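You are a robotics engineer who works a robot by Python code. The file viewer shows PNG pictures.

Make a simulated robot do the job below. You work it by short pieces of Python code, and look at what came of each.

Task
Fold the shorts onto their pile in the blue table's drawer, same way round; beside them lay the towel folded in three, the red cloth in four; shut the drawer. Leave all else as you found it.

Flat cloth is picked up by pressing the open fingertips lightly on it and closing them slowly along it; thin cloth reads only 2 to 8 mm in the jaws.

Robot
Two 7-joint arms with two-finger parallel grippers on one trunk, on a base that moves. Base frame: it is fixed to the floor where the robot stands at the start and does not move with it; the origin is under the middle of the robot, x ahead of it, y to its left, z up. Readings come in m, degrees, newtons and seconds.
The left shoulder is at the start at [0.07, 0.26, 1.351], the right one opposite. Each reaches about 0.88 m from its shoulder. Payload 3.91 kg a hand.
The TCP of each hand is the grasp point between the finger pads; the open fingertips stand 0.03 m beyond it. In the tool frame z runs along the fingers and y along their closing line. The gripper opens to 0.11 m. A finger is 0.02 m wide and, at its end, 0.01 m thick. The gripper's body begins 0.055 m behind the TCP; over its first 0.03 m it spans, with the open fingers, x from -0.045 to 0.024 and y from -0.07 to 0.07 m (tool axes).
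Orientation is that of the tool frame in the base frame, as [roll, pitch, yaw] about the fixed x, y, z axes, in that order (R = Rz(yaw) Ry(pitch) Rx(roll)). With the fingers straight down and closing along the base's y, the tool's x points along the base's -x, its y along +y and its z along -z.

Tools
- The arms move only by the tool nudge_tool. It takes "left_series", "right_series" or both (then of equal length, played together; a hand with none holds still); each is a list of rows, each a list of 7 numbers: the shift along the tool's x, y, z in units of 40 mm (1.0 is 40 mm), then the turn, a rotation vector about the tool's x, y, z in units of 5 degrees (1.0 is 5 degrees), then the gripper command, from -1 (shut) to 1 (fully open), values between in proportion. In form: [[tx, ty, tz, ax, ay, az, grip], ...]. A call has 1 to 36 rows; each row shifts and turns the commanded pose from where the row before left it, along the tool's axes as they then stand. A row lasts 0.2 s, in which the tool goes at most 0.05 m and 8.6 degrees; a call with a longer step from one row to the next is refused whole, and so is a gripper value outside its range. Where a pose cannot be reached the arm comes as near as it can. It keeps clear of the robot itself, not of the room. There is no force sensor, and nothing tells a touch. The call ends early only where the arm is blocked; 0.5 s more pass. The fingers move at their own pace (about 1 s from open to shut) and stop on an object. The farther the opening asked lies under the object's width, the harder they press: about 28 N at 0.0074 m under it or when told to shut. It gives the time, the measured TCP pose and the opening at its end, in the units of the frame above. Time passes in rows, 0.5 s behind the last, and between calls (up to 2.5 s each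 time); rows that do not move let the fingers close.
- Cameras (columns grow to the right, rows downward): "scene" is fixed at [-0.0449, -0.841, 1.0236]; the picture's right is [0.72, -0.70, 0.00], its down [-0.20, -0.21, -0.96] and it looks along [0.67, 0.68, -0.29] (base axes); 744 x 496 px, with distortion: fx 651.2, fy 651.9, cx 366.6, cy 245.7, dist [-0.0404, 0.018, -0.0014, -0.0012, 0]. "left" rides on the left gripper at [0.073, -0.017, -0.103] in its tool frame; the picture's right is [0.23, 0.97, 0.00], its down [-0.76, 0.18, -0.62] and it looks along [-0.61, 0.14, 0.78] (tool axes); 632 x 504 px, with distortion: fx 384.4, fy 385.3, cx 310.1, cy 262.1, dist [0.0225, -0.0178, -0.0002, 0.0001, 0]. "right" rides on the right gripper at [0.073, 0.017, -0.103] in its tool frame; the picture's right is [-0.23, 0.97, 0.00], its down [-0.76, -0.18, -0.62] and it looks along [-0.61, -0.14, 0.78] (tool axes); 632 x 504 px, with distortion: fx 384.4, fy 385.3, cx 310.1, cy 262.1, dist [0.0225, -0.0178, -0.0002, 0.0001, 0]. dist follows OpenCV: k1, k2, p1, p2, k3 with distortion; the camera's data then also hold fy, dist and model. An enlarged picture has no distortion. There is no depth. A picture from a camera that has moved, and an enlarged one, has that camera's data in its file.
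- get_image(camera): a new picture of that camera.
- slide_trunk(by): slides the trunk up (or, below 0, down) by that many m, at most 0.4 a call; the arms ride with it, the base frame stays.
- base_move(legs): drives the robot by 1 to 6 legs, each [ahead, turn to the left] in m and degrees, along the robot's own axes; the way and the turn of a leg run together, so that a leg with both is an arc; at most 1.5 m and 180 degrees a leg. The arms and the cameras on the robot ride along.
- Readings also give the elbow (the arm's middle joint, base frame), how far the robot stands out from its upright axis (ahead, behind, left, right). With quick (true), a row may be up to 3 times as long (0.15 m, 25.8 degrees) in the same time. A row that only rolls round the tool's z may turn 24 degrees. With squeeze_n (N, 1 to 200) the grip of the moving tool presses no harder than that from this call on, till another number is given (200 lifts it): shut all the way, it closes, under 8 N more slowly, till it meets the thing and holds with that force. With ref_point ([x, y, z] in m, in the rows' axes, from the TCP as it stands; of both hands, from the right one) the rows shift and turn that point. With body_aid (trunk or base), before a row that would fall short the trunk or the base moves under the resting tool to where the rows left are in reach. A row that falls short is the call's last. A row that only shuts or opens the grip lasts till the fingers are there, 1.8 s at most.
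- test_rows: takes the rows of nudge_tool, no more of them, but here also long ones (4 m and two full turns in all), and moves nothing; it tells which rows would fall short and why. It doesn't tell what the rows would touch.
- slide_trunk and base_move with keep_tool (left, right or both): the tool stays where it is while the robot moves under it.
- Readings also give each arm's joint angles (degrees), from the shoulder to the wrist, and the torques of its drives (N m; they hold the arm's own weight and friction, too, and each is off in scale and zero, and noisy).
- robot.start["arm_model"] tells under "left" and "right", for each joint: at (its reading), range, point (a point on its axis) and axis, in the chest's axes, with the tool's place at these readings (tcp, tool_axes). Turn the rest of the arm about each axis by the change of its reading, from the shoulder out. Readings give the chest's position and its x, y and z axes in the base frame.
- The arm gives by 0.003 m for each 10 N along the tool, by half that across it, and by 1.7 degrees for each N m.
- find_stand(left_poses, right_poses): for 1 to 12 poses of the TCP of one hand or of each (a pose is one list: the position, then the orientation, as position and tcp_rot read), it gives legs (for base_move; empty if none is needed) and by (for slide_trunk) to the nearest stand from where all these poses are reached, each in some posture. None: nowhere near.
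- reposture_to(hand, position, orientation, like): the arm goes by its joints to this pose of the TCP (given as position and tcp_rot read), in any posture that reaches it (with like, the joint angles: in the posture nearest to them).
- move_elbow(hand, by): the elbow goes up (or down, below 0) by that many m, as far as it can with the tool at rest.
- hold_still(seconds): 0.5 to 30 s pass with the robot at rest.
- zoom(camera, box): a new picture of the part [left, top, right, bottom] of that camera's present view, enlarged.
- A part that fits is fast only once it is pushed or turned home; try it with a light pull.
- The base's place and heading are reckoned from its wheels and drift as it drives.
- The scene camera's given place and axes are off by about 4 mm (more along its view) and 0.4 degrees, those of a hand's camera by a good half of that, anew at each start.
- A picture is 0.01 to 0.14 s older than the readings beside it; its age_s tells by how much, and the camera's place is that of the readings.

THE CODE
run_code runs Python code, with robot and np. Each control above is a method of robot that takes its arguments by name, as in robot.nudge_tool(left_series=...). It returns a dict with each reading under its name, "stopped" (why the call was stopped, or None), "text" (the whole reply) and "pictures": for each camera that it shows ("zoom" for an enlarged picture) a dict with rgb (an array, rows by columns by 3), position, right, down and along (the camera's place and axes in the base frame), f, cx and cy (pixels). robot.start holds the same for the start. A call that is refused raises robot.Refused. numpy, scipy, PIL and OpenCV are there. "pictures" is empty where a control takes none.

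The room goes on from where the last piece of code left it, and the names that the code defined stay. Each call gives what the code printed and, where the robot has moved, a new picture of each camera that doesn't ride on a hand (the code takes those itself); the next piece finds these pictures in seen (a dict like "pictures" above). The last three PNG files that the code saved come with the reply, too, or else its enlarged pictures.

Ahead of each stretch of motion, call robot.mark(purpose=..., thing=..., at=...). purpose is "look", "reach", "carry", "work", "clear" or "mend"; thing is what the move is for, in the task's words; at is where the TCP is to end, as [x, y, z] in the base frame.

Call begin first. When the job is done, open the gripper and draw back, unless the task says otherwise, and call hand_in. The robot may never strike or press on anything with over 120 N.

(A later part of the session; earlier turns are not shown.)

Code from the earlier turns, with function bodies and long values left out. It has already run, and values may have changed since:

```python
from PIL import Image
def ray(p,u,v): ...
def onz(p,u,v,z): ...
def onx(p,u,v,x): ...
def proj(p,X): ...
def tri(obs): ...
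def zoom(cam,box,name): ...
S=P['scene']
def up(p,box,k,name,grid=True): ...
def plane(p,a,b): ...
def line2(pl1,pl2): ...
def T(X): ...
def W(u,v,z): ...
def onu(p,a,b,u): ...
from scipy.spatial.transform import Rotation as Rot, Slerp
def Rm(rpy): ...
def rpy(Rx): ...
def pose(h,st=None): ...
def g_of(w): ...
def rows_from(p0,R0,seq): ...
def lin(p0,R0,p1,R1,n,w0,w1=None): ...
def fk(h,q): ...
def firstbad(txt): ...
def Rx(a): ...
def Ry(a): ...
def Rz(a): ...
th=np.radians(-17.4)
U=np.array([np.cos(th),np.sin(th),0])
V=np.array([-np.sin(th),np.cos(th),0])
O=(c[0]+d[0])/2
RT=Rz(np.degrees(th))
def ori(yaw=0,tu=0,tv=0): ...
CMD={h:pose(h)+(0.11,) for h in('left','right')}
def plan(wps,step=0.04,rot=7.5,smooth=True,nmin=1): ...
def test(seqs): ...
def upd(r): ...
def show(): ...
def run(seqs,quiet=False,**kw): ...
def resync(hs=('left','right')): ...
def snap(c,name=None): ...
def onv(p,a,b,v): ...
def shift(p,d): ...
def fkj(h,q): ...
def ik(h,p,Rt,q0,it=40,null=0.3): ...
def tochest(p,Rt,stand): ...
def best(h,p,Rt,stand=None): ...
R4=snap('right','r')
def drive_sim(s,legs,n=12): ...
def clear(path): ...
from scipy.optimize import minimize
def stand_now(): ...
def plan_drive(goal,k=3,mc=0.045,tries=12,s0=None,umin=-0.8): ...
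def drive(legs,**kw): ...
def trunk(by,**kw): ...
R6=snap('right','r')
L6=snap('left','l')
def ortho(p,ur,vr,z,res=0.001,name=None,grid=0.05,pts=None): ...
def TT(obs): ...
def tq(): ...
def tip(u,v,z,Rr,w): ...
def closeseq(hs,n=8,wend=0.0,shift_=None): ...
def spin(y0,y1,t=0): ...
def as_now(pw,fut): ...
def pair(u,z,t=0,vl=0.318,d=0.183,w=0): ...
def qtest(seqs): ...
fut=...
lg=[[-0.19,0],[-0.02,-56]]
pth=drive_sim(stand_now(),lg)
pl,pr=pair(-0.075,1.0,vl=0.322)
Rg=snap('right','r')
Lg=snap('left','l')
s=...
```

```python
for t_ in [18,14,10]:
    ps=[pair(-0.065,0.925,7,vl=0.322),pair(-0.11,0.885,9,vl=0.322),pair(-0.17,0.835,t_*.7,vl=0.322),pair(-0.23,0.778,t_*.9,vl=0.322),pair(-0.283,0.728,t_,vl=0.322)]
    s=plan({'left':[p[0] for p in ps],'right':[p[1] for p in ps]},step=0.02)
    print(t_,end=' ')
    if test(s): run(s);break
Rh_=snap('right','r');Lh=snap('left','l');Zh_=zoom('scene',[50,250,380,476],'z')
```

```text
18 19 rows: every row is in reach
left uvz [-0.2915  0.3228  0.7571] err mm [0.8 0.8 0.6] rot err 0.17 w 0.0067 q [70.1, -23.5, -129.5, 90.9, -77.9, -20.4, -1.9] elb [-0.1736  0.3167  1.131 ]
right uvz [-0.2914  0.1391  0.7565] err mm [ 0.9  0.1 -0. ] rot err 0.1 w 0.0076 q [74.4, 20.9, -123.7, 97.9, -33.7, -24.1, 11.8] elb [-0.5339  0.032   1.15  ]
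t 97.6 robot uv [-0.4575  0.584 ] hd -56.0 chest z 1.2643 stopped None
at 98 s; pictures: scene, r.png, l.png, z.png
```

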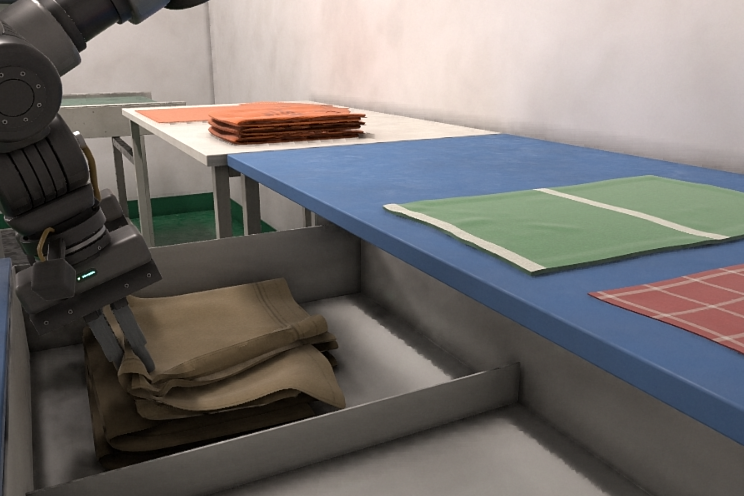

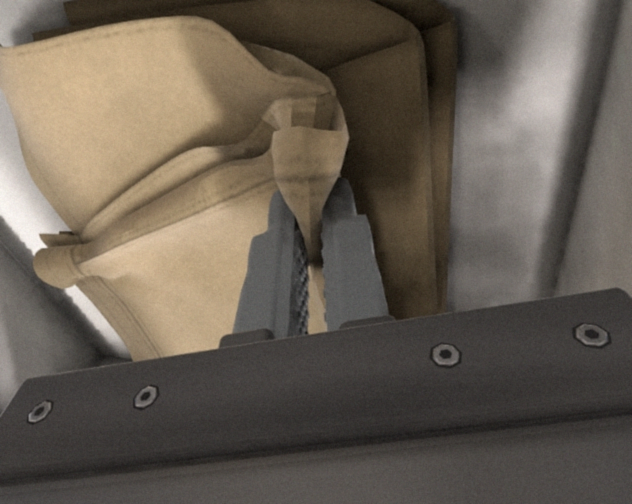

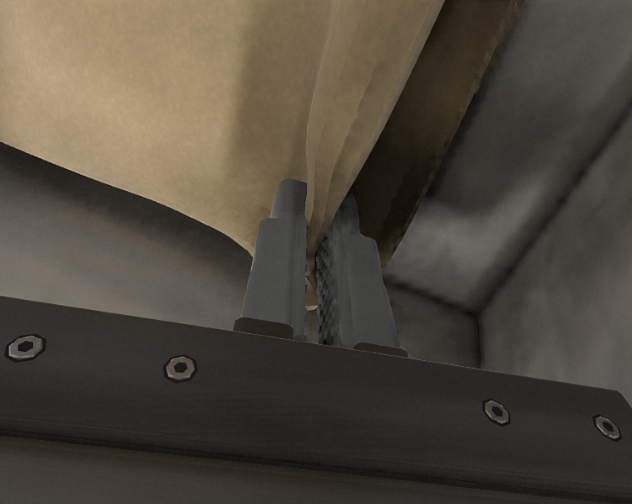

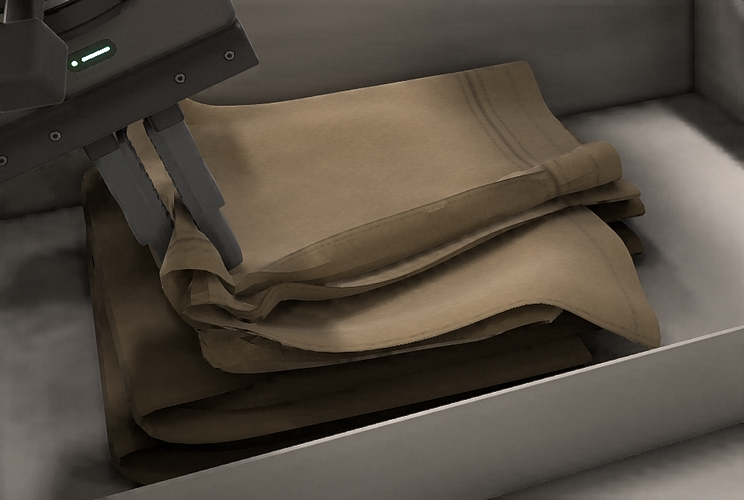

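```python
print('waist BL',T(onv(Zh_,527,60,0.365)),T(onz(Zh_,527,60,.708)))
robot.mark(purpose='clear',thing='shorts',at=[float(x) for x in W(-0.27,0.32,0.93)])
pa=pair(-0.291,0.720,16,vl=0.321);pb=pair(-0.300,0.726,14,vl=0.321,w=0.04);pc=pair(-0.312,0.765,10,vl=0.321,w=0.045)
pd=(tip(-0.22,0.33,0.93,ori(90,0),0.045),tip(-0.22,0.10,0.93,ori(90,0),0.045))
def chain(*parts):
    keep=dict(CMD);out=None
    for wps,kw in parts:
        s=plan(wps,**kw) if isinstance(wps,dict) else wps()
        out=s if out is None else {h:out[h]+s[h] for h in s}
        for h in s: CMD[h]=s[h][-1]
    CMD.update(keep);return out
def LR(*ps): return {'left':[p[0] for p in ps],'right':[p[1] for p in ps]}
s=chain((LR(pa),dict(nmin=2)),(LR(pb),dict(nmin=4)),(LR(pc,pd),dict(step=0.03)))
if test(s): run(s)
Ri=snap('right','r');Li=snap('left','l');Zi=zoom('scene',[50,250,380,476],'z')
```

```text
waist BL [-0.0504  0.365   0.7119] [-0.0468  0.3755  0.708 ]
14 rows: every row is in reach
left uvz [-0.2197  0.33    0.9592] err mm [ 0.3 -0.  -0.8] rot err 0.14 w 0.0448 q [99.5, 2.3, -110.9, 127.8, -67.9, -4.7, -1.1] elb [-0.0054  0.3517  1.316 ]
right uvz [-0.2195  0.0995  0.9598] err mm [ 0.5 -0.5 -0.2] rot err 0.1 w 0.0448 q [100.1, 6.2, -116.4, 88.9, -64.8, 10.5, 26.9] elb [-0.436   0.0606  1.318 ]
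t 102.1 robot uv [-0.4575  0.584 ] hd -56.0 chest z 1.2646 stopped None
at 102 s; pictures: scene, r.png, l.png, z.png
```

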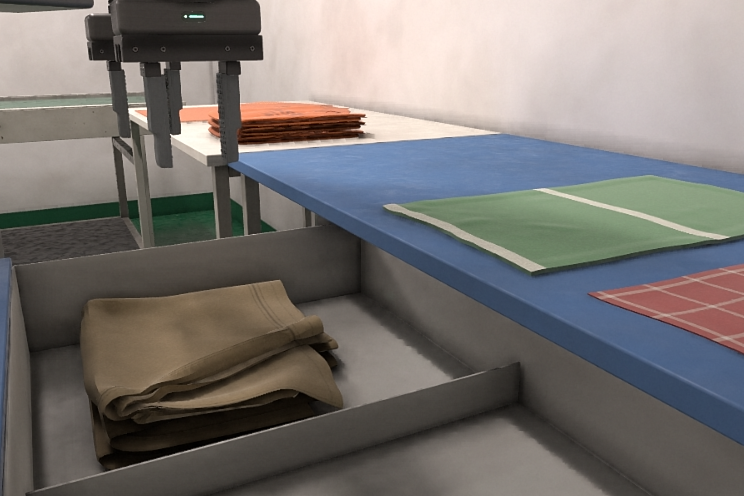

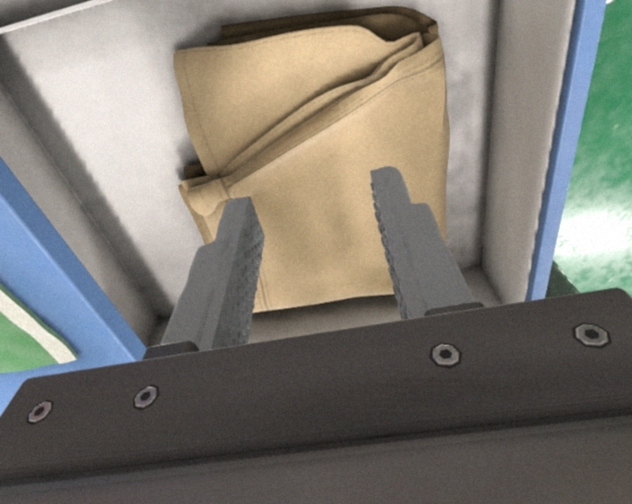

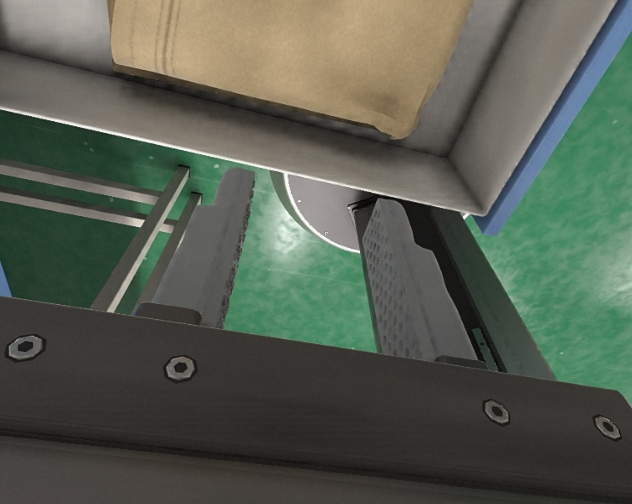

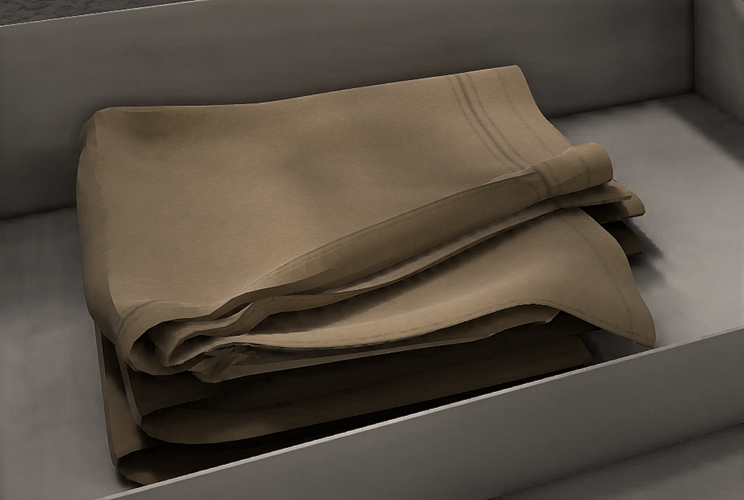

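```python
for n,q in dict(towFL=(384,206),towFR=(533,271),towBL=(650,175),towMidL=(540,189),towMidR=(720,237)).items(): print(n,T(onz(S,*q,.825)))
goalT=np.array([-0.435,0.115,0])
legsT=plan_drive(goalT,3,mc=0.04,tries=14)
fut=tuple(goalT)+(1.266,)
def pr2(u,z,t=0,w=0,vl=0.245,vr=0.005): return tip(u,vl,z,ori(-90,t),w),tip(u,vr,z,ori(90,t),w)
ps=[pr2(0.0,0.95),pr2(0.078,0.82,3),pr2(-0.11,0.87),pr2(0.04,0.97,-5),pr2(0.165,0.84,-15)]
test(plan({'left':[as_now(p[0],fut) for p in ps],'right':[as_now(p[1],fut) for p in ps]}))
```

```text
towFL [0.0567 0.2677 0.825 ]
towFR [ 0.0569 -0.0242  0.825 ]
towBL [0.5533 0.2629 0.825 ]
towMidL [0.3136 0.2585 0.825 ]
towMidR [ 0.3195 -0.0305  0.825 ]
Traceback (most recent call last):
  File "code53", line 4, in <module>
    legsT=plan_drive(goalT,3,mc=0.04,tries=14)
  File "code21", line 31, in plan_drive
    legs=[[round(float(a_),4),round(float(b_),2)] for a_,b_ in bestp[1]];pth=drive_sim(s0,legs)
                                                               ~~~~~^^^
TypeError: 'NoneType' object is not subscriptable
at 102 s; pictures: none, as the robot has not moved
```

```python
def opt_drive(goal,seeds,mc=0.04,umin=-0.85,s0=None):
    s0=stand_now() if s0 is None else s0;res=[]
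    L_=lambda x:[(a_,np.degrees(b_)) for a_,b_ in x.reshape(-1,2)]
    for sd in seeds:
        x0=np.array([[a_,np.radians(b_)] for a_,b_ in sd]).ravel()
        cons=[dict(type='eq',fun=lambda x:(drive_sim(s0,L_(x),8)[-1]-goal)*[1,1,0.01]),dict(type='ineq',fun=lambda x:np.array([clear(q[None])-mc for q in drive_sim(s0,L_(x),8)[1:]]+[drive_sim(s0,L_(x),8)[:,0].min()-umin]))]
        r=minimize(lambda x:np.sum(np.sqrt(x[0::2]**2+(0.25*x[1::2])**2+1e-6)),x0,constraints=cons,method='SLSQP',options=dict(maxiter=80))
        legs=[[round(float(a_),4),round(float(b_),2)] for a_,b_ in L_(r.x)];pth=drive_sim(s0,legs,20)
        print(r.success,round(r.fun,3),legs,'end',pth[-1],'clear',round(clear(pth),3),'umin',round(pth[:,0].min(),3))
        res.append((not r.success,r.fun,legs))
    return sorted(res)[0][2]
print(clear(stand_now()[None]))
legsT=opt_drive(goalT,[[(0.08,-65),(0.2,0),(0.35,121)],[(0.0,-65),(0.4,0),(0.05,121),(0.15,0)],[(-0.25,20),(0.3,-60),(0.4,96)]],mc=0.038)
fut=tuple(goalT)+(1.266,)
def pr2(u,z,t=0,w=0,vl=0.245,vr=0.005): return tip(u,vl,z,ori(-90,t),w),tip(u,vr,z,ori(90,t),w)
ps=[pr2(0.0,0.95),pr2(0.078,0.82,3),pr2(-0.11,0.87),pr2(0.04,0.97,-5),pr2(0.165,0.84,-15)]
test(plan({'left':[as_now(p[0],fut) for p in ps],'right':[as_now(p[1],fut) for p in ps]}))
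```

```text
0.2346819371892947
False 1.071 [[0.0455, -55.36], [0.293, 5.1], [0.2593, 106.26]] end [-0.4129  0.0842 -0.    ] clear 0.0 umin -0.553
True 1.098 [[-0.0672, -40.25], [0.1652, -24.5], [0.3611, 67.29], [0.0849, 53.46]] end [-0.435   0.1153  0.    ] clear 0.036 umin -0.569
False 18.53 [[1.4515, -747.68], [0.5739, 2046.42], [-2.5953, -1242.74]] end [-0.4524  0.3069  0.    ] clear 0.0 umin -0.663
41 rows: every row is in reach
at 102 s; pictures: scene
```

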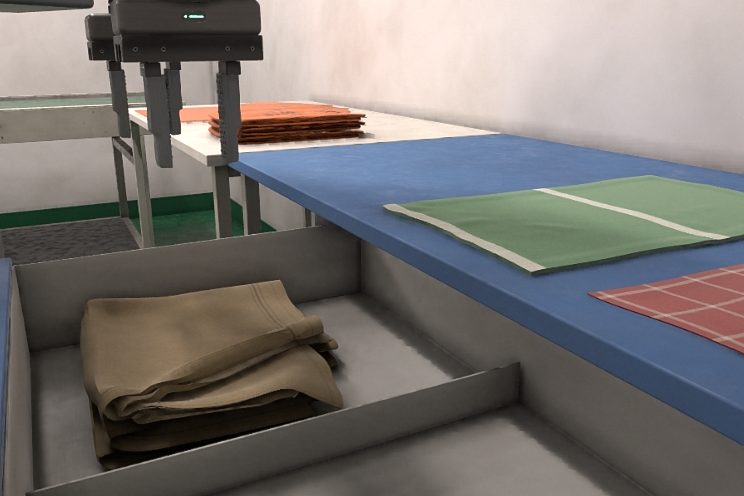

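```python
robot.mark(purpose='reach',thing='towel',at=[float(x) for x in W(0.078,0.245,0.85)])
pl,pr=pr2(0.02,0.93,0,0.05)
A_=as_now(pl,fut);B_=as_now(pr,fut)
Rmid=Rz(60)@CMD['left'][1]
s=plan({'left':[((CMD['left'][0]+A_[0])/2,Rmid,0.05),A_],'right':[((CMD['right'][0]+B_[0])/2,Slerp([0,1],Rot.from_matrix([CMD['right'][1],B_[1]]))(0.5).as_matrix(),0.05),B_]},rot=8.3)
print(T(A_[0]),T(B_[0]))
if test(s): run(s)
Rj=snap('right','r');Lj=snap('left','l')
print('scene cam in left pic',proj(Lj,[S['position'],np.array(S['position'])*[1,1,0],np.array(S['position'])*[1,1,0.5]]))
```

```text
[-0.0953  0.2795  0.9586] [-0.2943  0.1452  0.9586]
15 rows: every row is in reach
left uvz [-0.0948  0.2791  0.9574] err mm [ 0.5 -0.4 -1.2] rot err 0.3 w 0.049 q [97.1, 18.5, -110.0, 112.5, -70.9, -0.3, 92.9] elb [0.0784 0.4188 1.301 ]
right uvz [-0.2943  0.1454  0.9579] err mm [-0.   0.2 -0.7] rot err 0.36 w 0.0498 q [98.6, 14.8, -112.0, 111.5, -68.3, 0.5, 95.2] elb [-0.4842  0.0339  1.31  ]
t 105.5 robot uv [-0.4575  0.584 ] hd -56.0 chest z 1.2653 stopped None
scene cam in left pic [[544.9524 693.1972]
 [404.4106 247.8926]
 [445.5028 376.1403]]
at 106 s; pictures: scene, r.png, l.png
```

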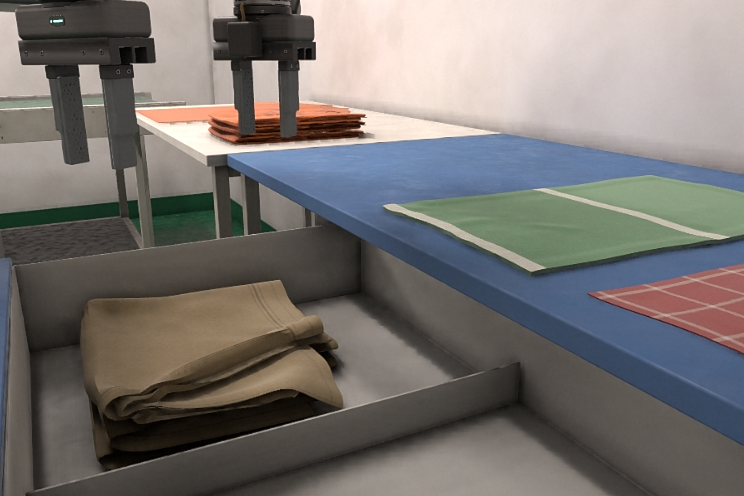

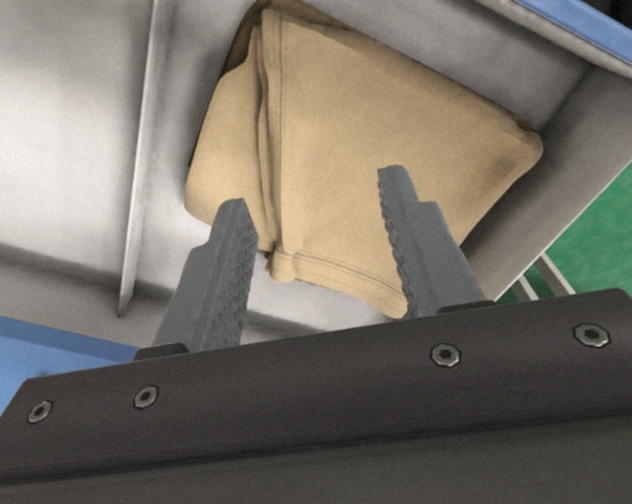

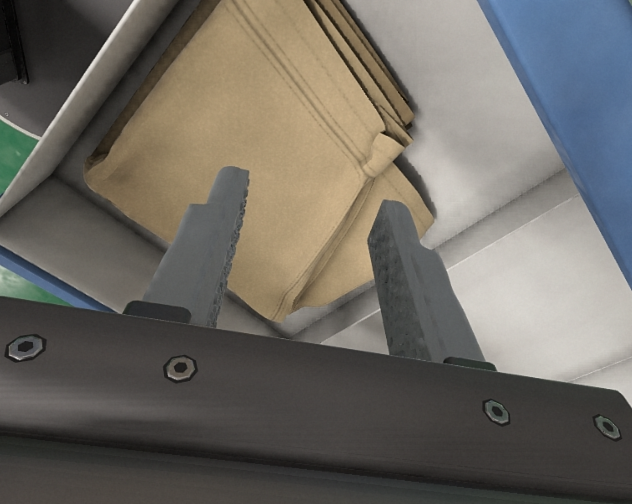

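```python
drive(legsT[:2])
Rk=snap('right','r');Lk=snap('left','l')
print('scene cam in right pic',proj(Rk,[S['position'],np.array(S['position'])*[1,1,0],np.array(S['position'])*[1,1,0.5]]))
```

```text
left uvz [-0.6482  0.0345  0.9581] err mm [0. 0. 0.] rot err 0.0 w 0.049 q [97.1, 18.6, -109.9, 112.7, -71.0, -0.4, 92.9] elb [-0.4493 -0.0641  1.301 ]
right uvz [-0.8543  0.1579  0.9583] err mm [0. 0. 0.] rot err 0.0 w 0.0498 q [98.6, 14.6, -112.0, 111.1, -68.5, 0.6, 95.2] elb [-1.0348  0.2826  1.31  ]
t 109.7 robot uv [-0.5275  0.4894] hd -121.0 chest z 1.2653 stopped None
scene cam in right pic [[253.1133 700.4015]
 [286.8916 267.2751]
 [276.7692 396.1024]]
at 110 s; pictures: scene, r.png, l.png
```

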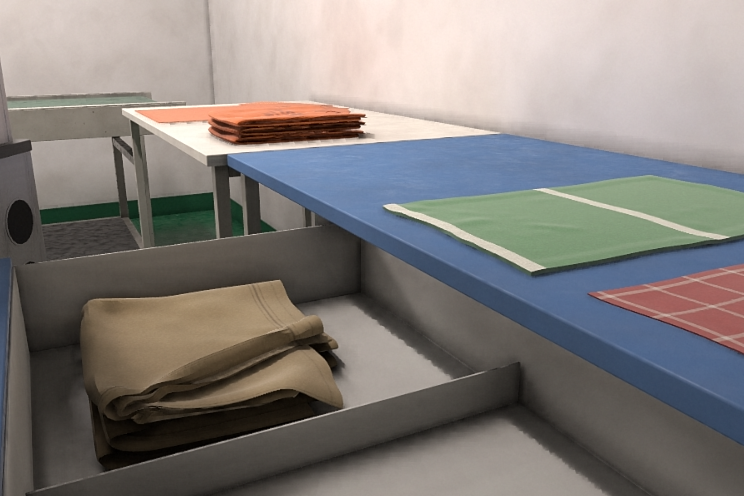

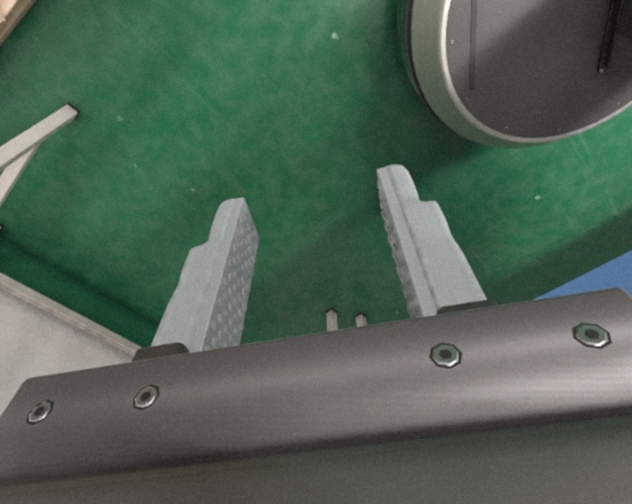

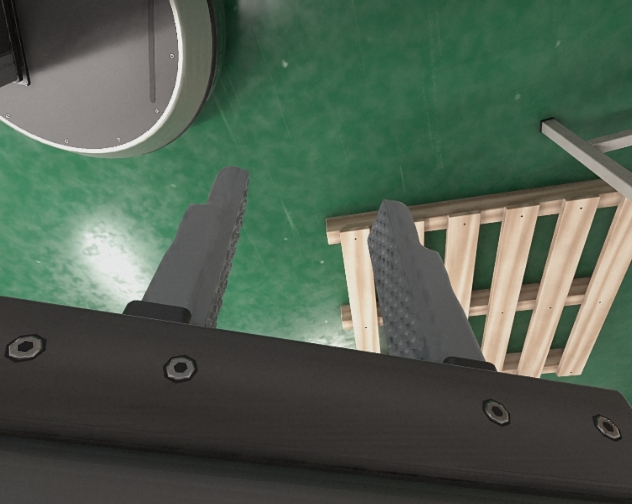

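```python
print('pallet',T(onz(Lk,328,218,0.1)),T(onz(Lk,610,180,0.1)),T(onz(Lk,343,325,0.1)),'leg',T(onz(Lk,545,125,0)),T(onz(Rk,72,110,0)),'leg2',T(onz(Rk,0,230,0)),'legs right',T(onz(Rk,332,312,0)),T(onz(Rk,361,316,0)))
print(TT([(Lk,545,125),(Rk,72,110)]))
lg=opt_drive(goalT,[legsT[2:]+[[0.0,0.0]]],mc=0.038)
pth=drive_sim(stand_now(),lg,8)
for q in pth[::2]:
    c_,s_=np.cos(np.radians(q[2])),np.sin(np.radians(q[2]))
    print(q,'hands',np.array([q[0]+0.52*c_+0.2*s_,q[1]+0.52*s_-0.2*c_]),np.array([q[0]+0.52*c_-0.2*s_,q[1]+0.52*s_+0.2*c_]))
```

```text
pallet [-1.1664  0.1481  0.1   ] [-1.2875 -0.6142  0.1   ] [-1.6255  0.2249  0.1   ] leg [-1.1257 -0.4855  0.    ] [-1.1175 -0.4803  0.    ] leg2 [-1.112  -1.0279  0.    ] legs right [-0.0589 -0.5022  0.    ] [ 0.0384 -0.4346  0.    ]
(array([-1.117 , -0.4763,  0.0121]), array([3.6, 3.6]))
True 0.708 [[0.3443, 67.87], [0.0711, 26.9], [0.0225, 26.24]] end [-0.435   0.1152  0.01  ] clear 0.037 umin -0.569
[  -0.5469    0.451  -112.5162] hands [-0.9308  0.0472] [-0.5613 -0.106 ]
[ -0.5677   0.3677 -95.5487] hands [-0.8171 -0.1305] [-0.4189 -0.1692]
[ -0.5633   0.282  -78.5812] hands [-0.6564 -0.2673] [-0.2643 -0.1881]
[ -0.5341   0.2013 -61.6137] hands [-0.4629 -0.3513] [-0.1109 -0.1611]
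[ -0.5054   0.1581 -49.7675] hands [-0.3222 -0.3681] [-0.0168 -0.1097]
[ -0.4931   0.1452 -43.0425] hands [-0.2496 -0.3559] [ 0.0234 -0.0636]
[ -0.4794   0.1339 -36.3175] hands [-0.1789 -0.3353] [ 0.058 -0.013]
[ -0.4645   0.1242 -29.5925] hands [-0.1111 -0.3065] [0.0864 0.0413]
[ -0.4541   0.1189 -22.95  ] hands [-0.0533 -0.2681] [0.1027 0.1003]
[ -0.4488   0.117  -16.39  ] hands [-0.0064 -0.2216] [0.1065 0.1621]
[-0.4434  0.1157 -9.83  ] hands [ 0.0349 -0.1702] [0.1032 0.224 ]
[-0.4378  0.115  -3.27  ] hands [ 0.07   -0.1143] [0.0928 0.2851]
at 110 s; pictures: none, as the robot has not moved
```

```python
drive([[0.3443, 67.87], [0.0936, 53.14]])
Rl=snap('right','r');Ll=snap('left','l')
a_=ortho(Ll,(-0.05,0.45),(-0.2,0.35),0.825,0.001);b_=ortho(Rl,(-0.05,0.45),(-0.1,0.35),0.825,0.001)
Image.fromarray(np.hstack([a_,b_])).save('o.png')
```

```text
left uvz [0.0257 0.2701 0.9576] err mm [0. 0. 0.] rot err 0.0 w 0.049 q [97.1, 18.6, -109.8, 112.7, -71.1, -0.4, 92.8] elb [0.0013 0.491  1.3   ]
right uvz [0.0318 0.0295 0.9574] err mm [0. 0. 0.] rot err 0.0 w 0.0498 q [98.5, 14.7, -111.9, 111.2, -68.6, 0.6, 95.2] elb [ 0.0219 -0.19    1.309 ]
t 115.9 robot uv [-0.4264  0.1251] hd 1.4 chest z 1.2653 stopped None
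at 116 s; pictures: scene, r.png, l.png, o.png
```

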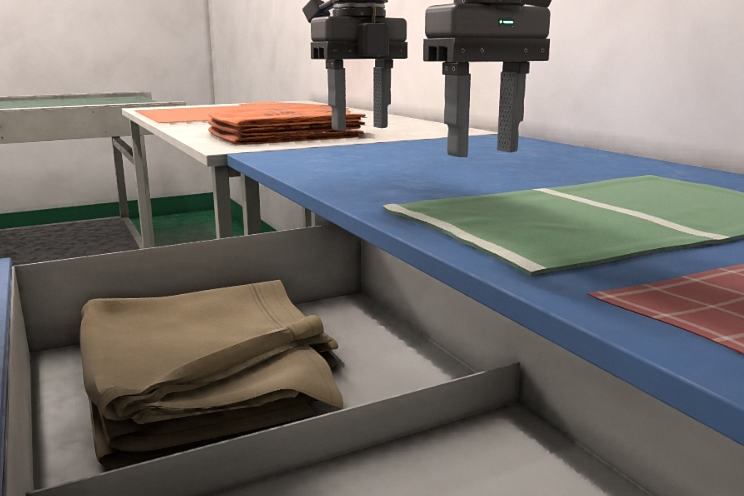

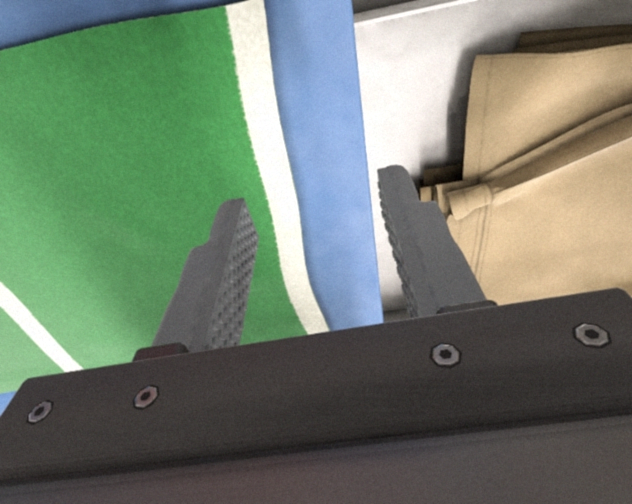

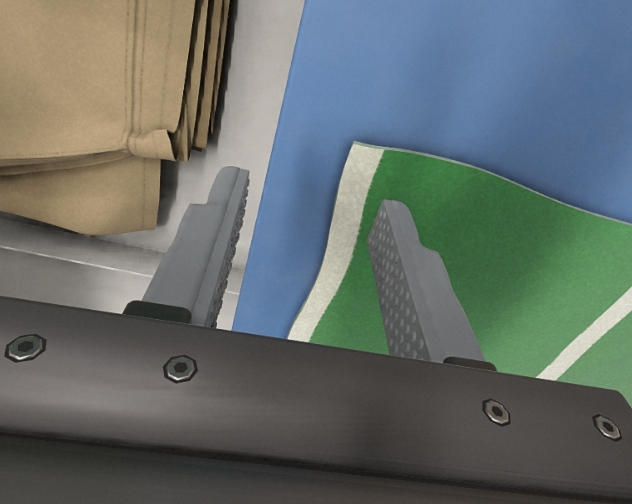

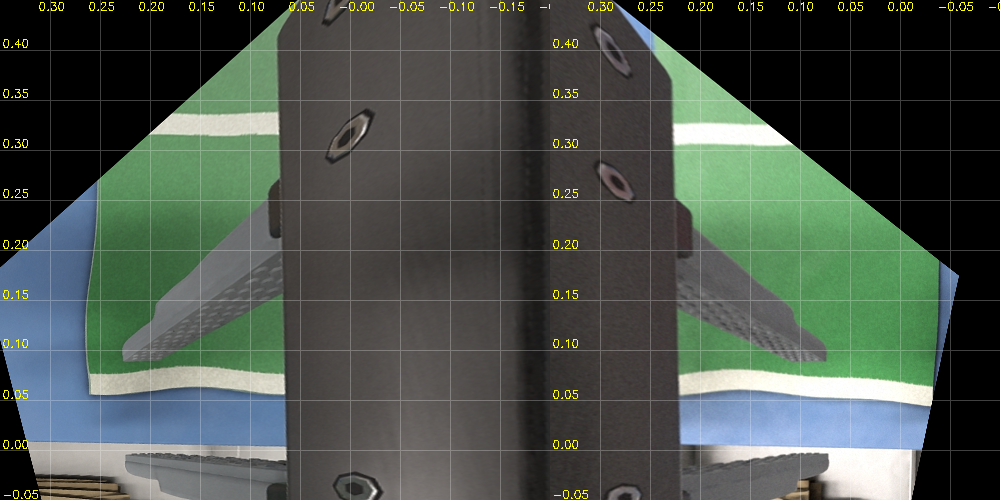

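```python
O0=O.copy();th0=th
def edgefit(p,seg,z,n=12,half=7):
    """refine a blue-table edge along an image segment; returns table-frame points"""
    im=p['rgb'].astype(float);b=im[...,2]-im[...,0];pts=[]
    a0,a1=np.array(seg[0],float),np.array(seg[1],float);d=(a1-a0)/np.linalg.norm(a1-a0);nrm=np.array([-d[1],d[0]])
    from scipy.ndimage import map_coordinates
    for t in np.linspace(0,1,n):
        c0=a0+(a1-a0)*t;ss=np.arange(-half,half+.01,.25);xy=c0+ss[:,None]*nrm
        pr_=map_coordinates(b,[xy[:,1],xy[:,0]],order=1,mode='nearest');g=np.abs(np.gradient(np.convolve(pr_,np.ones(5)/5,'same')));g[:4]=0;g[-4:]=0
        q=xy[np.argmax(g)];pts.append(T(onz(p,q[0],q[1],z)))
    return np.array(pts)
for nm,p,seg in [('Ll',Ll,[(304,4),(232,325)]),('Rl',Rl,[(354,30),(382,315)]),('R6',R6,[(394,5),(416,310)]),('L6',L6,[(2,25),(61,298)]),('Lg',Lg,[(206,5),(190,320)])]:
    e=edgefit(p,seg,0.816);f=np.polyfit(e[:,1],e[:,0],1);print(nm,'slope deg',np.degrees(f[0]),'u at v',e[:,1].mean(),e[:,0].mean())
print(T(onz(Ll,353,142,.825)),T(onz(Rl,263,0,.825)))
```

```text
Ll slope deg 1.092608494221157 u at v 0.21368934830218292 0.006993877898973449
Rl slope deg 1.2538941125021845 u at v 0.08916093739595606 0.0025448040699696237
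R6 slope deg 0.38628113476897225 u at v 0.412865369857259 0.010027902252658422
L6 slope deg 0.22322299086056446 u at v 0.7072901795828038 0.008374250561872633
Lg slope deg 0.3309739952405638 u at v 0.42727113791276955 0.00657116212281527
[0.0562 0.2603 0.825 ] [ 0.0441 -0.0305  0.825 ]
at 116 s; pictures: none, as the robot has not moved
```

```python
DR=np.eye(3);DT=np.zeros(3)
def rereg(seen_uv,true_uv,ddrift,dframe=None):
    """landmark seen at seen_uv should read true_uv; odometry turned by ddrift deg"""
    global O,th,U,V,RT,DR,DT
    dframe=ddrift if dframe is None else dframe
    A_old=W(*true_uv,0);A_new=W(*seen_uv,0);Rd_=Rz(ddrift)
    DR,DT=Rd_@DR,Rd_@(DT-A_old)+A_new
    th=th+np.radians(dframe);U=np.array([np.cos(th),np.sin(th),0]);V=np.array([-np.sin(th),np.cos(th),0]);RT=Rz(np.degrees(th))
    O=A_new-true_uv[0]*U-true_uv[1]*V
def fixs(p):
    q=dict(p);q['position']=DR@np.array(p['position'])+DT
    for k in('right','down','along'):q[k]=DR@np.array(p[k])
    return q
def snap(c,name=None):
    p=robot.get_image(camera=c)['pictures'][c]
    if name: Image.fromarray(p['rgb']).save(name+'.png')
    return fixs(p) if c=='scene' else p
def zoom(cam,box,name):
    p=robot.zoom(camera=cam,box=box)['pictures']['zoom']; Image.fromarray(p['rgb']).save(name+'.png'); return fixs(p) if cam=='scene' else p
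rereg((0.0562,0.2603),(0.058,0.272),-0.87,-1.17)
print(T(onz(Ll,353,142,.825)),T(onz(Rl,263,0,.825)),T(onz(fixs(S),533,271,.825)),stand_now())
for q in [(338,190),(325,250)]: print('L edge',T(onz(Ll,*q,.825)))
for q in [(266,30),(270,80)]: print('R edge',T(onz(Rl,*q,.825)))
robot.mark(purpose='reach',thing='towel',at=[float(x) for x in W(0.078,0.245,0.85)])
def pr3(ul,ur,z,t=0,w=0,vl=0.245,vr=0.008): return tip(ul,vl,z,ori(-90,t),w),tip(ur,vr,z,ori(90,t),w)
s=plan(LR(pr3(0.078,0.074,0.85,2,0.05),pr3(0.078,0.074,0.8205,2,0.05)),step=0.02)
if test(s): run(s);tq()
Rm_=snap('right','r');Lm=snap('left','l');_=zoom('scene',[470,200,620,300],'z')
```

```text
[0.058 0.272 0.825] [ 0.0519 -0.019   0.825 ] [ 0.0585 -0.0242  0.825 ] [-0.4217  0.127   2.57  ]
L edge [0.0594 0.2376 0.825 ]
L edge [0.0659 0.1862 0.825 ]
R edge [ 0.0537 -0.0061  0.825 ]
R edge [0.0578 0.0178 0.825 ]
7 rows: every row is in reach
left uvz [0.0766 0.2444 0.8524] err mm [-0.3 -0.6  1.9] rot err 0.23 w 0.049 q [86.4, 9.5, -116.3, 90.7, -62.8, -5.9, 78.5] elb [0.0102 0.4443 1.226 ]
right uvz [0.0725 0.008  0.8522] err mm [-0.4 -0.   1.7] rot err 0.33 w 0.0501 q [87.7, 16.7, -118.7, 98.4, -60.7, -8.4, 83.0] elb [ 0.0326 -0.1938  1.233 ]
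t 117.8 robot uv [-0.4217  0.127 ] hd 2.57 chest z 1.2631 stopped None
tqL [19.35, -0.01, 5.26, 0.54, 0.17, 0.2, 0.03] tqR [18.46, -0.21, 4.47, 0.63, 0.04, 0.33, 0.02]
at 118 s; pictures: scene, r.png, l.png, z.png
```

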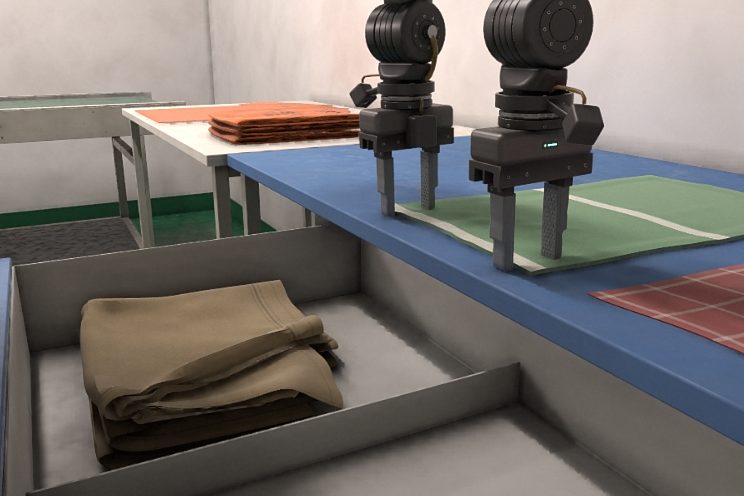

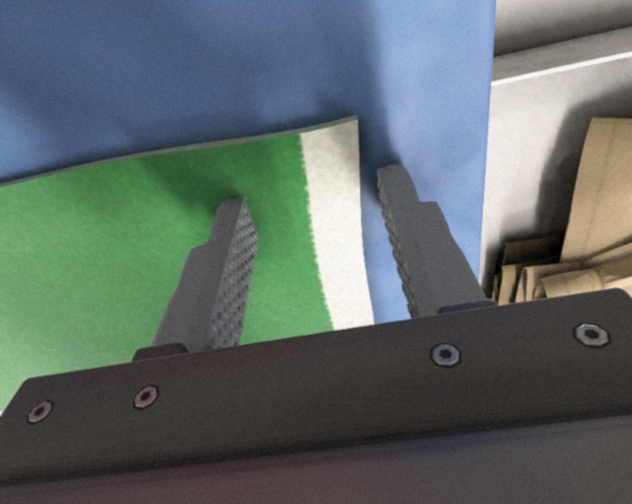

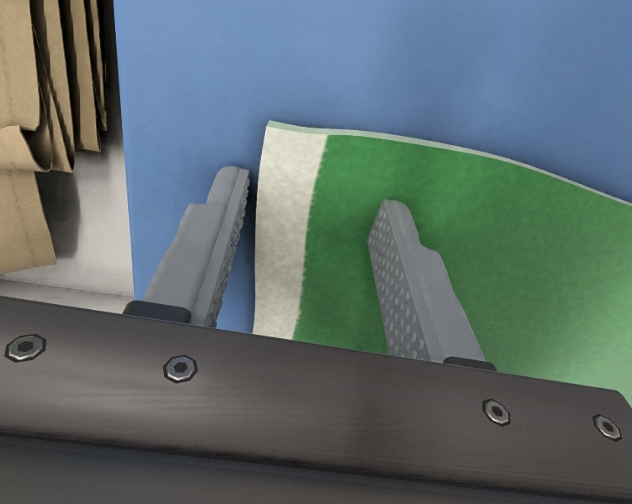

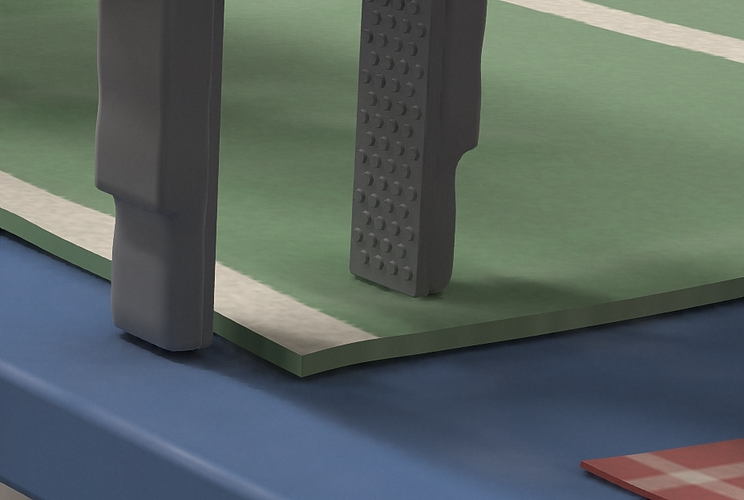

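```python
run(closeseq(['left','right'],9,shift_={h:-0.004*U for h in('left','right')}));tq()
Rm_=snap('right','r');Lm=snap('left','l');_=zoom('scene',[470,200,620,300],'z')
```

```text
left uvz [0.074  0.2444 0.8529] err mm [ 1.  -0.6  2.4] rot err 0.47 w 0.0064 q [86.4, 10.0, -116.0, 91.9, -62.8, -6.7, 78.9] elb [0.0105 0.4466 1.226 ]
right uvz [0.0701 0.008  0.8529] err mm [ 1.1 -0.   2.4] rot err 0.29 w 0.0073 q [87.7, 16.8, -118.5, 99.3, -61.0, -8.9, 83.7] elb [ 0.032 -0.195  1.233]
t 126.3 robot uv [-0.4217  0.127 ] hd 2.57 chest z 1.2629 stopped None
tqL [18.29, 0.35, 4.44, 0.63, -0.39, 0.37, 0.03] tqR [17.69, 0.01, 4.15, 0.61, -0.13, 0.45, 0.0]
at 126 s; pictures: scene, r.png, l.png, z.png
```

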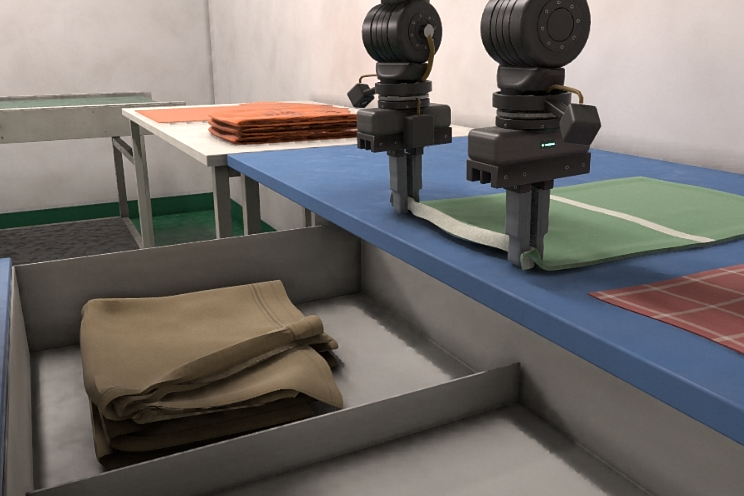

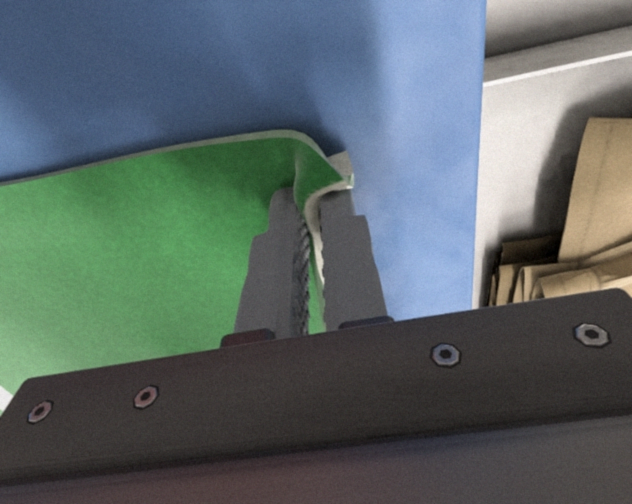

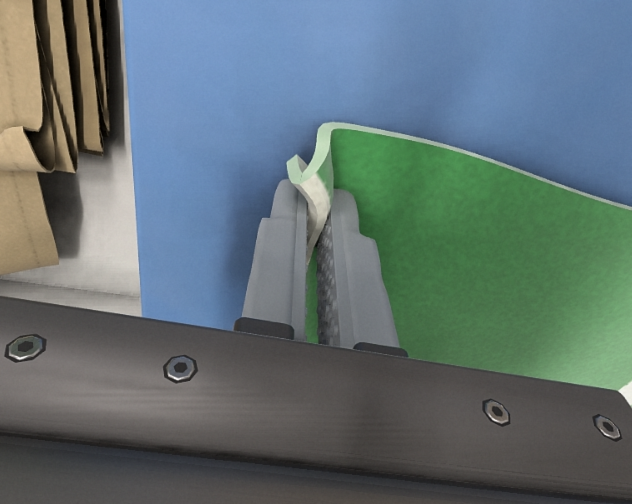

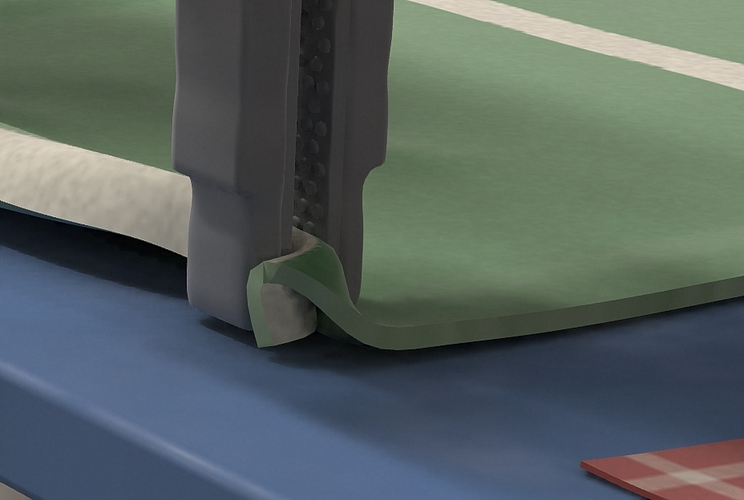

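```python
robot.mark(purpose='work',thing='towel',at=[float(x) for x in W(0.16,0.245,0.87)])
def pr4(u,z,t=0,w=0,dv=0): return pr3(u,u-0.004,z,t,w,0.245+dv,0.008+dv)
s=plan(LR(pr4(0.06,0.845,2),pr4(0.0,0.862,2),pr4(-0.068,0.868,2),pr4(-0.05,0.905,0),pr4(0.0,0.935,-2),pr4(0.05,0.94,-4)),step=0.024)
if test(s): run(s)
Rn=snap('right','r');Ln=snap('left','l');Sn=snap('scene')
a_=ortho(Ln,(-0.02,0.48),(-0.1,0.35),0.825,0.001);b_=ortho(Rn,(-0.02,0.48),(-0.1,0.35),0.825,0.001)
Image.fromarray(np.hstack([a_,b_])).save('o.png')
```

```text
13 rows: every row is in reach
left uvz [0.0526 0.2442 0.9697] err mm [ 0.5 -0.8 -0.2] rot err 0.16 w 0.0062 q [99.8, 11.6, -112.1, 101.9, -68.7, 9.3, 86.6] elb [0.007 0.457 1.319]
right uvz [0.048  0.0074 0.9699] err mm [-0.1 -0.6 -0. ] rot err 0.16 w 0.0067 q [100.4, 19.2, -112.8, 109.5, -68.7, 6.8, 91.3] elb [ 0.0263 -0.2096  1.32  ]
t 129.4 robot uv [-0.4217  0.127 ] hd 2.57 chest z 1.2658 stopped None
at 130 s; pictures: scene, r.png, l.png, o.png
```

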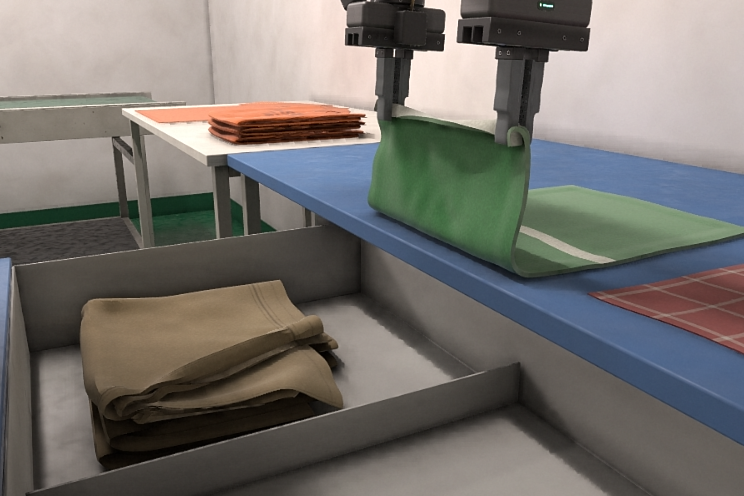

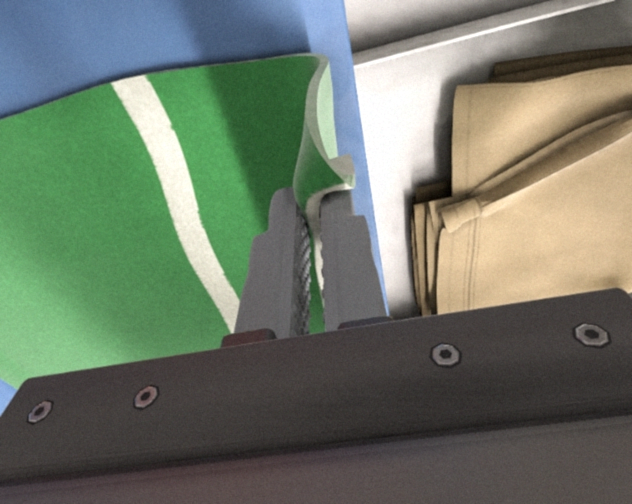

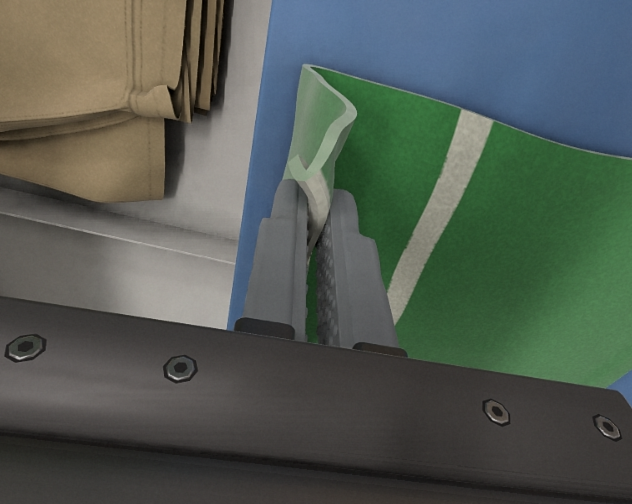

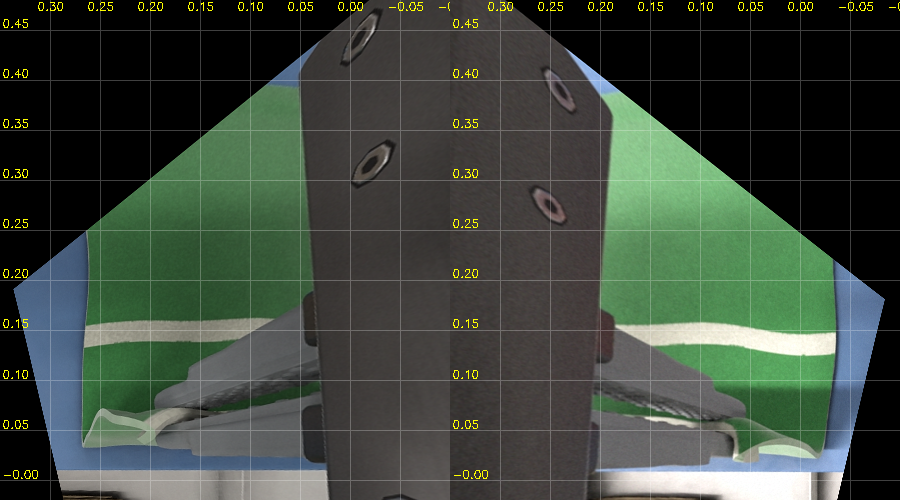

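```python
for t in [20,15,10]:
    s=plan(LR(pr4(0.11,0.915,-t*.5,0,-0.005),pr4(0.152,0.875,-t*.85,0,-0.009),pr4(0.170,0.841,-t,0,-0.010)),step=0.022)
    print(t,end=' ')
    if test(s): run(s);break
Ro=snap('right','r');Lo=snap('left','l');_=zoom('scene',[480,170,720,300],'z')
```

```text
20 8 rows: left hand would fall short: row 7, 8 (row 7: joint 3 at its end (1 is at the shoulder); short by 0.004 m and 0.0 degrees; another posture of the arm reaches the last pose; with body_aid the robot looks for a place from which the rows are in reach)
15 8 rows: every row is in reach
left uvz [0.1765 0.2339 0.8701] err mm [-1.3 -1.1  0.1] rot err 0.25 w 0.0062 q [84.5, -15.2, -146.7, 30.4, -60.9, 53.9, 52.8] elb [-0.0021  0.2925  1.205 ]
right uvz [ 0.1731 -0.0023  0.8702] err mm [-0.6 -0.3  0.2] rot err 0.23 w 0.0067 q [87.4, 1.8, -128.5, 49.2, -67.1, 34.0, 52.7] elb [ 0.0365 -0.0986  1.229 ]
t 132.5 robot uv [-0.4217  0.127 ] hd 2.57 chest z 1.2655 stopped None
at 133 s; pictures: scene, r.png, l.png, z.png
```

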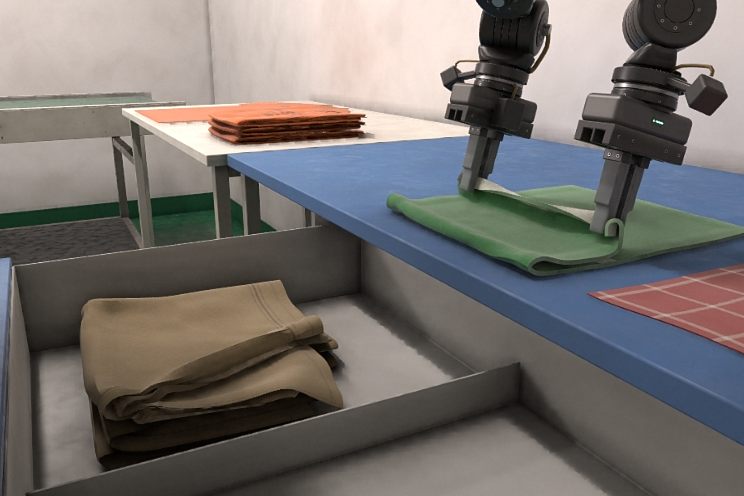

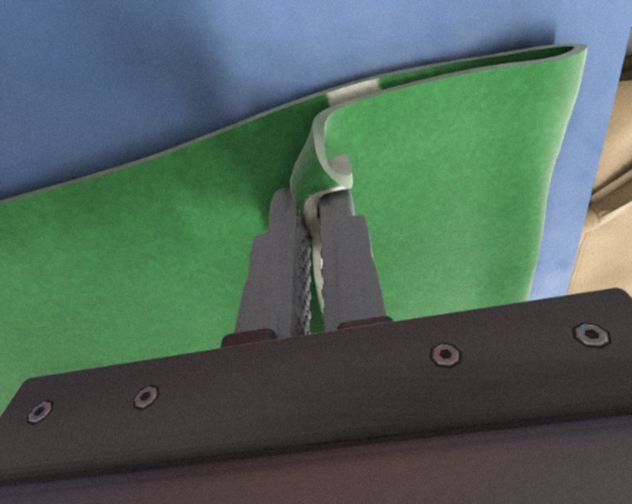

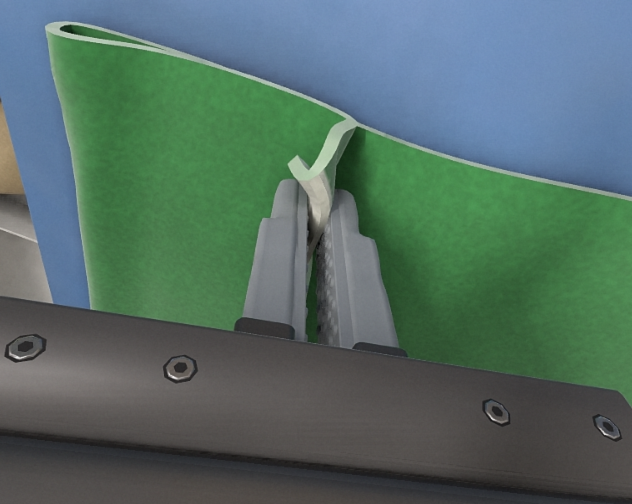

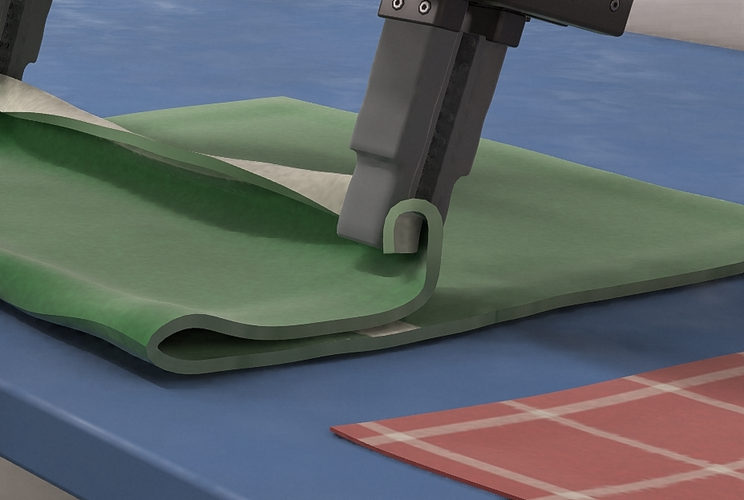

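```python
robot.mark(purpose='clear',thing='towel',at=[float(x) for x in W(0.12,0.235,0.95)])
s=chain((LR(pr4(0.173,0.846,-10,0.028,-0.010)),dict(nmin=3)),
        (LR(pr4(0.212,0.846,4,0.028,-0.010),pr4(0.228,0.875,8,0.03,-0.010),pr4(0.19,0.915,6,0.045,-0.010),pr4(0.11,0.925,3,0.06,-0.010)),dict(step=0.02)))
if test(s): run(s)
Rp=snap('right','r');Lp=snap('left','l');Sp=snap('scene')
a_=ortho(Lp,(-0.02,0.48),(-0.1,0.35),0.83,0.001);b_=ortho(Rp,(-0.02,0.48),(-0.1,0.35),0.83,0.001)
Image.fromarray(np.hstack([a_,b_])).save('o.png')
```

```text
14 rows: every row is in reach
left uvz [0.1086 0.2347 0.9549] err mm [ 0.2 -0.3 -0.1] rot err 0.23 w 0.0594 q [97.6, 8.7, -113.0, 91.7, -67.6, 3.8, 80.3] elb [0.0115 0.4374 1.305 ]
right uvz [ 0.1046 -0.0017  0.9554] err mm [0.2 0.3 0.4] rot err 0.32 w 0.0596 q [99.8, 19.0, -116.2, 101.9, -65.3, 1.2, 84.1] elb [ 0.0269 -0.2083  1.315 ]
t 136.6 robot uv [-0.4217  0.127 ] hd 2.57 chest z 1.2663 stopped None
at 137 s; pictures: scene, r.png, l.png, o.png
```

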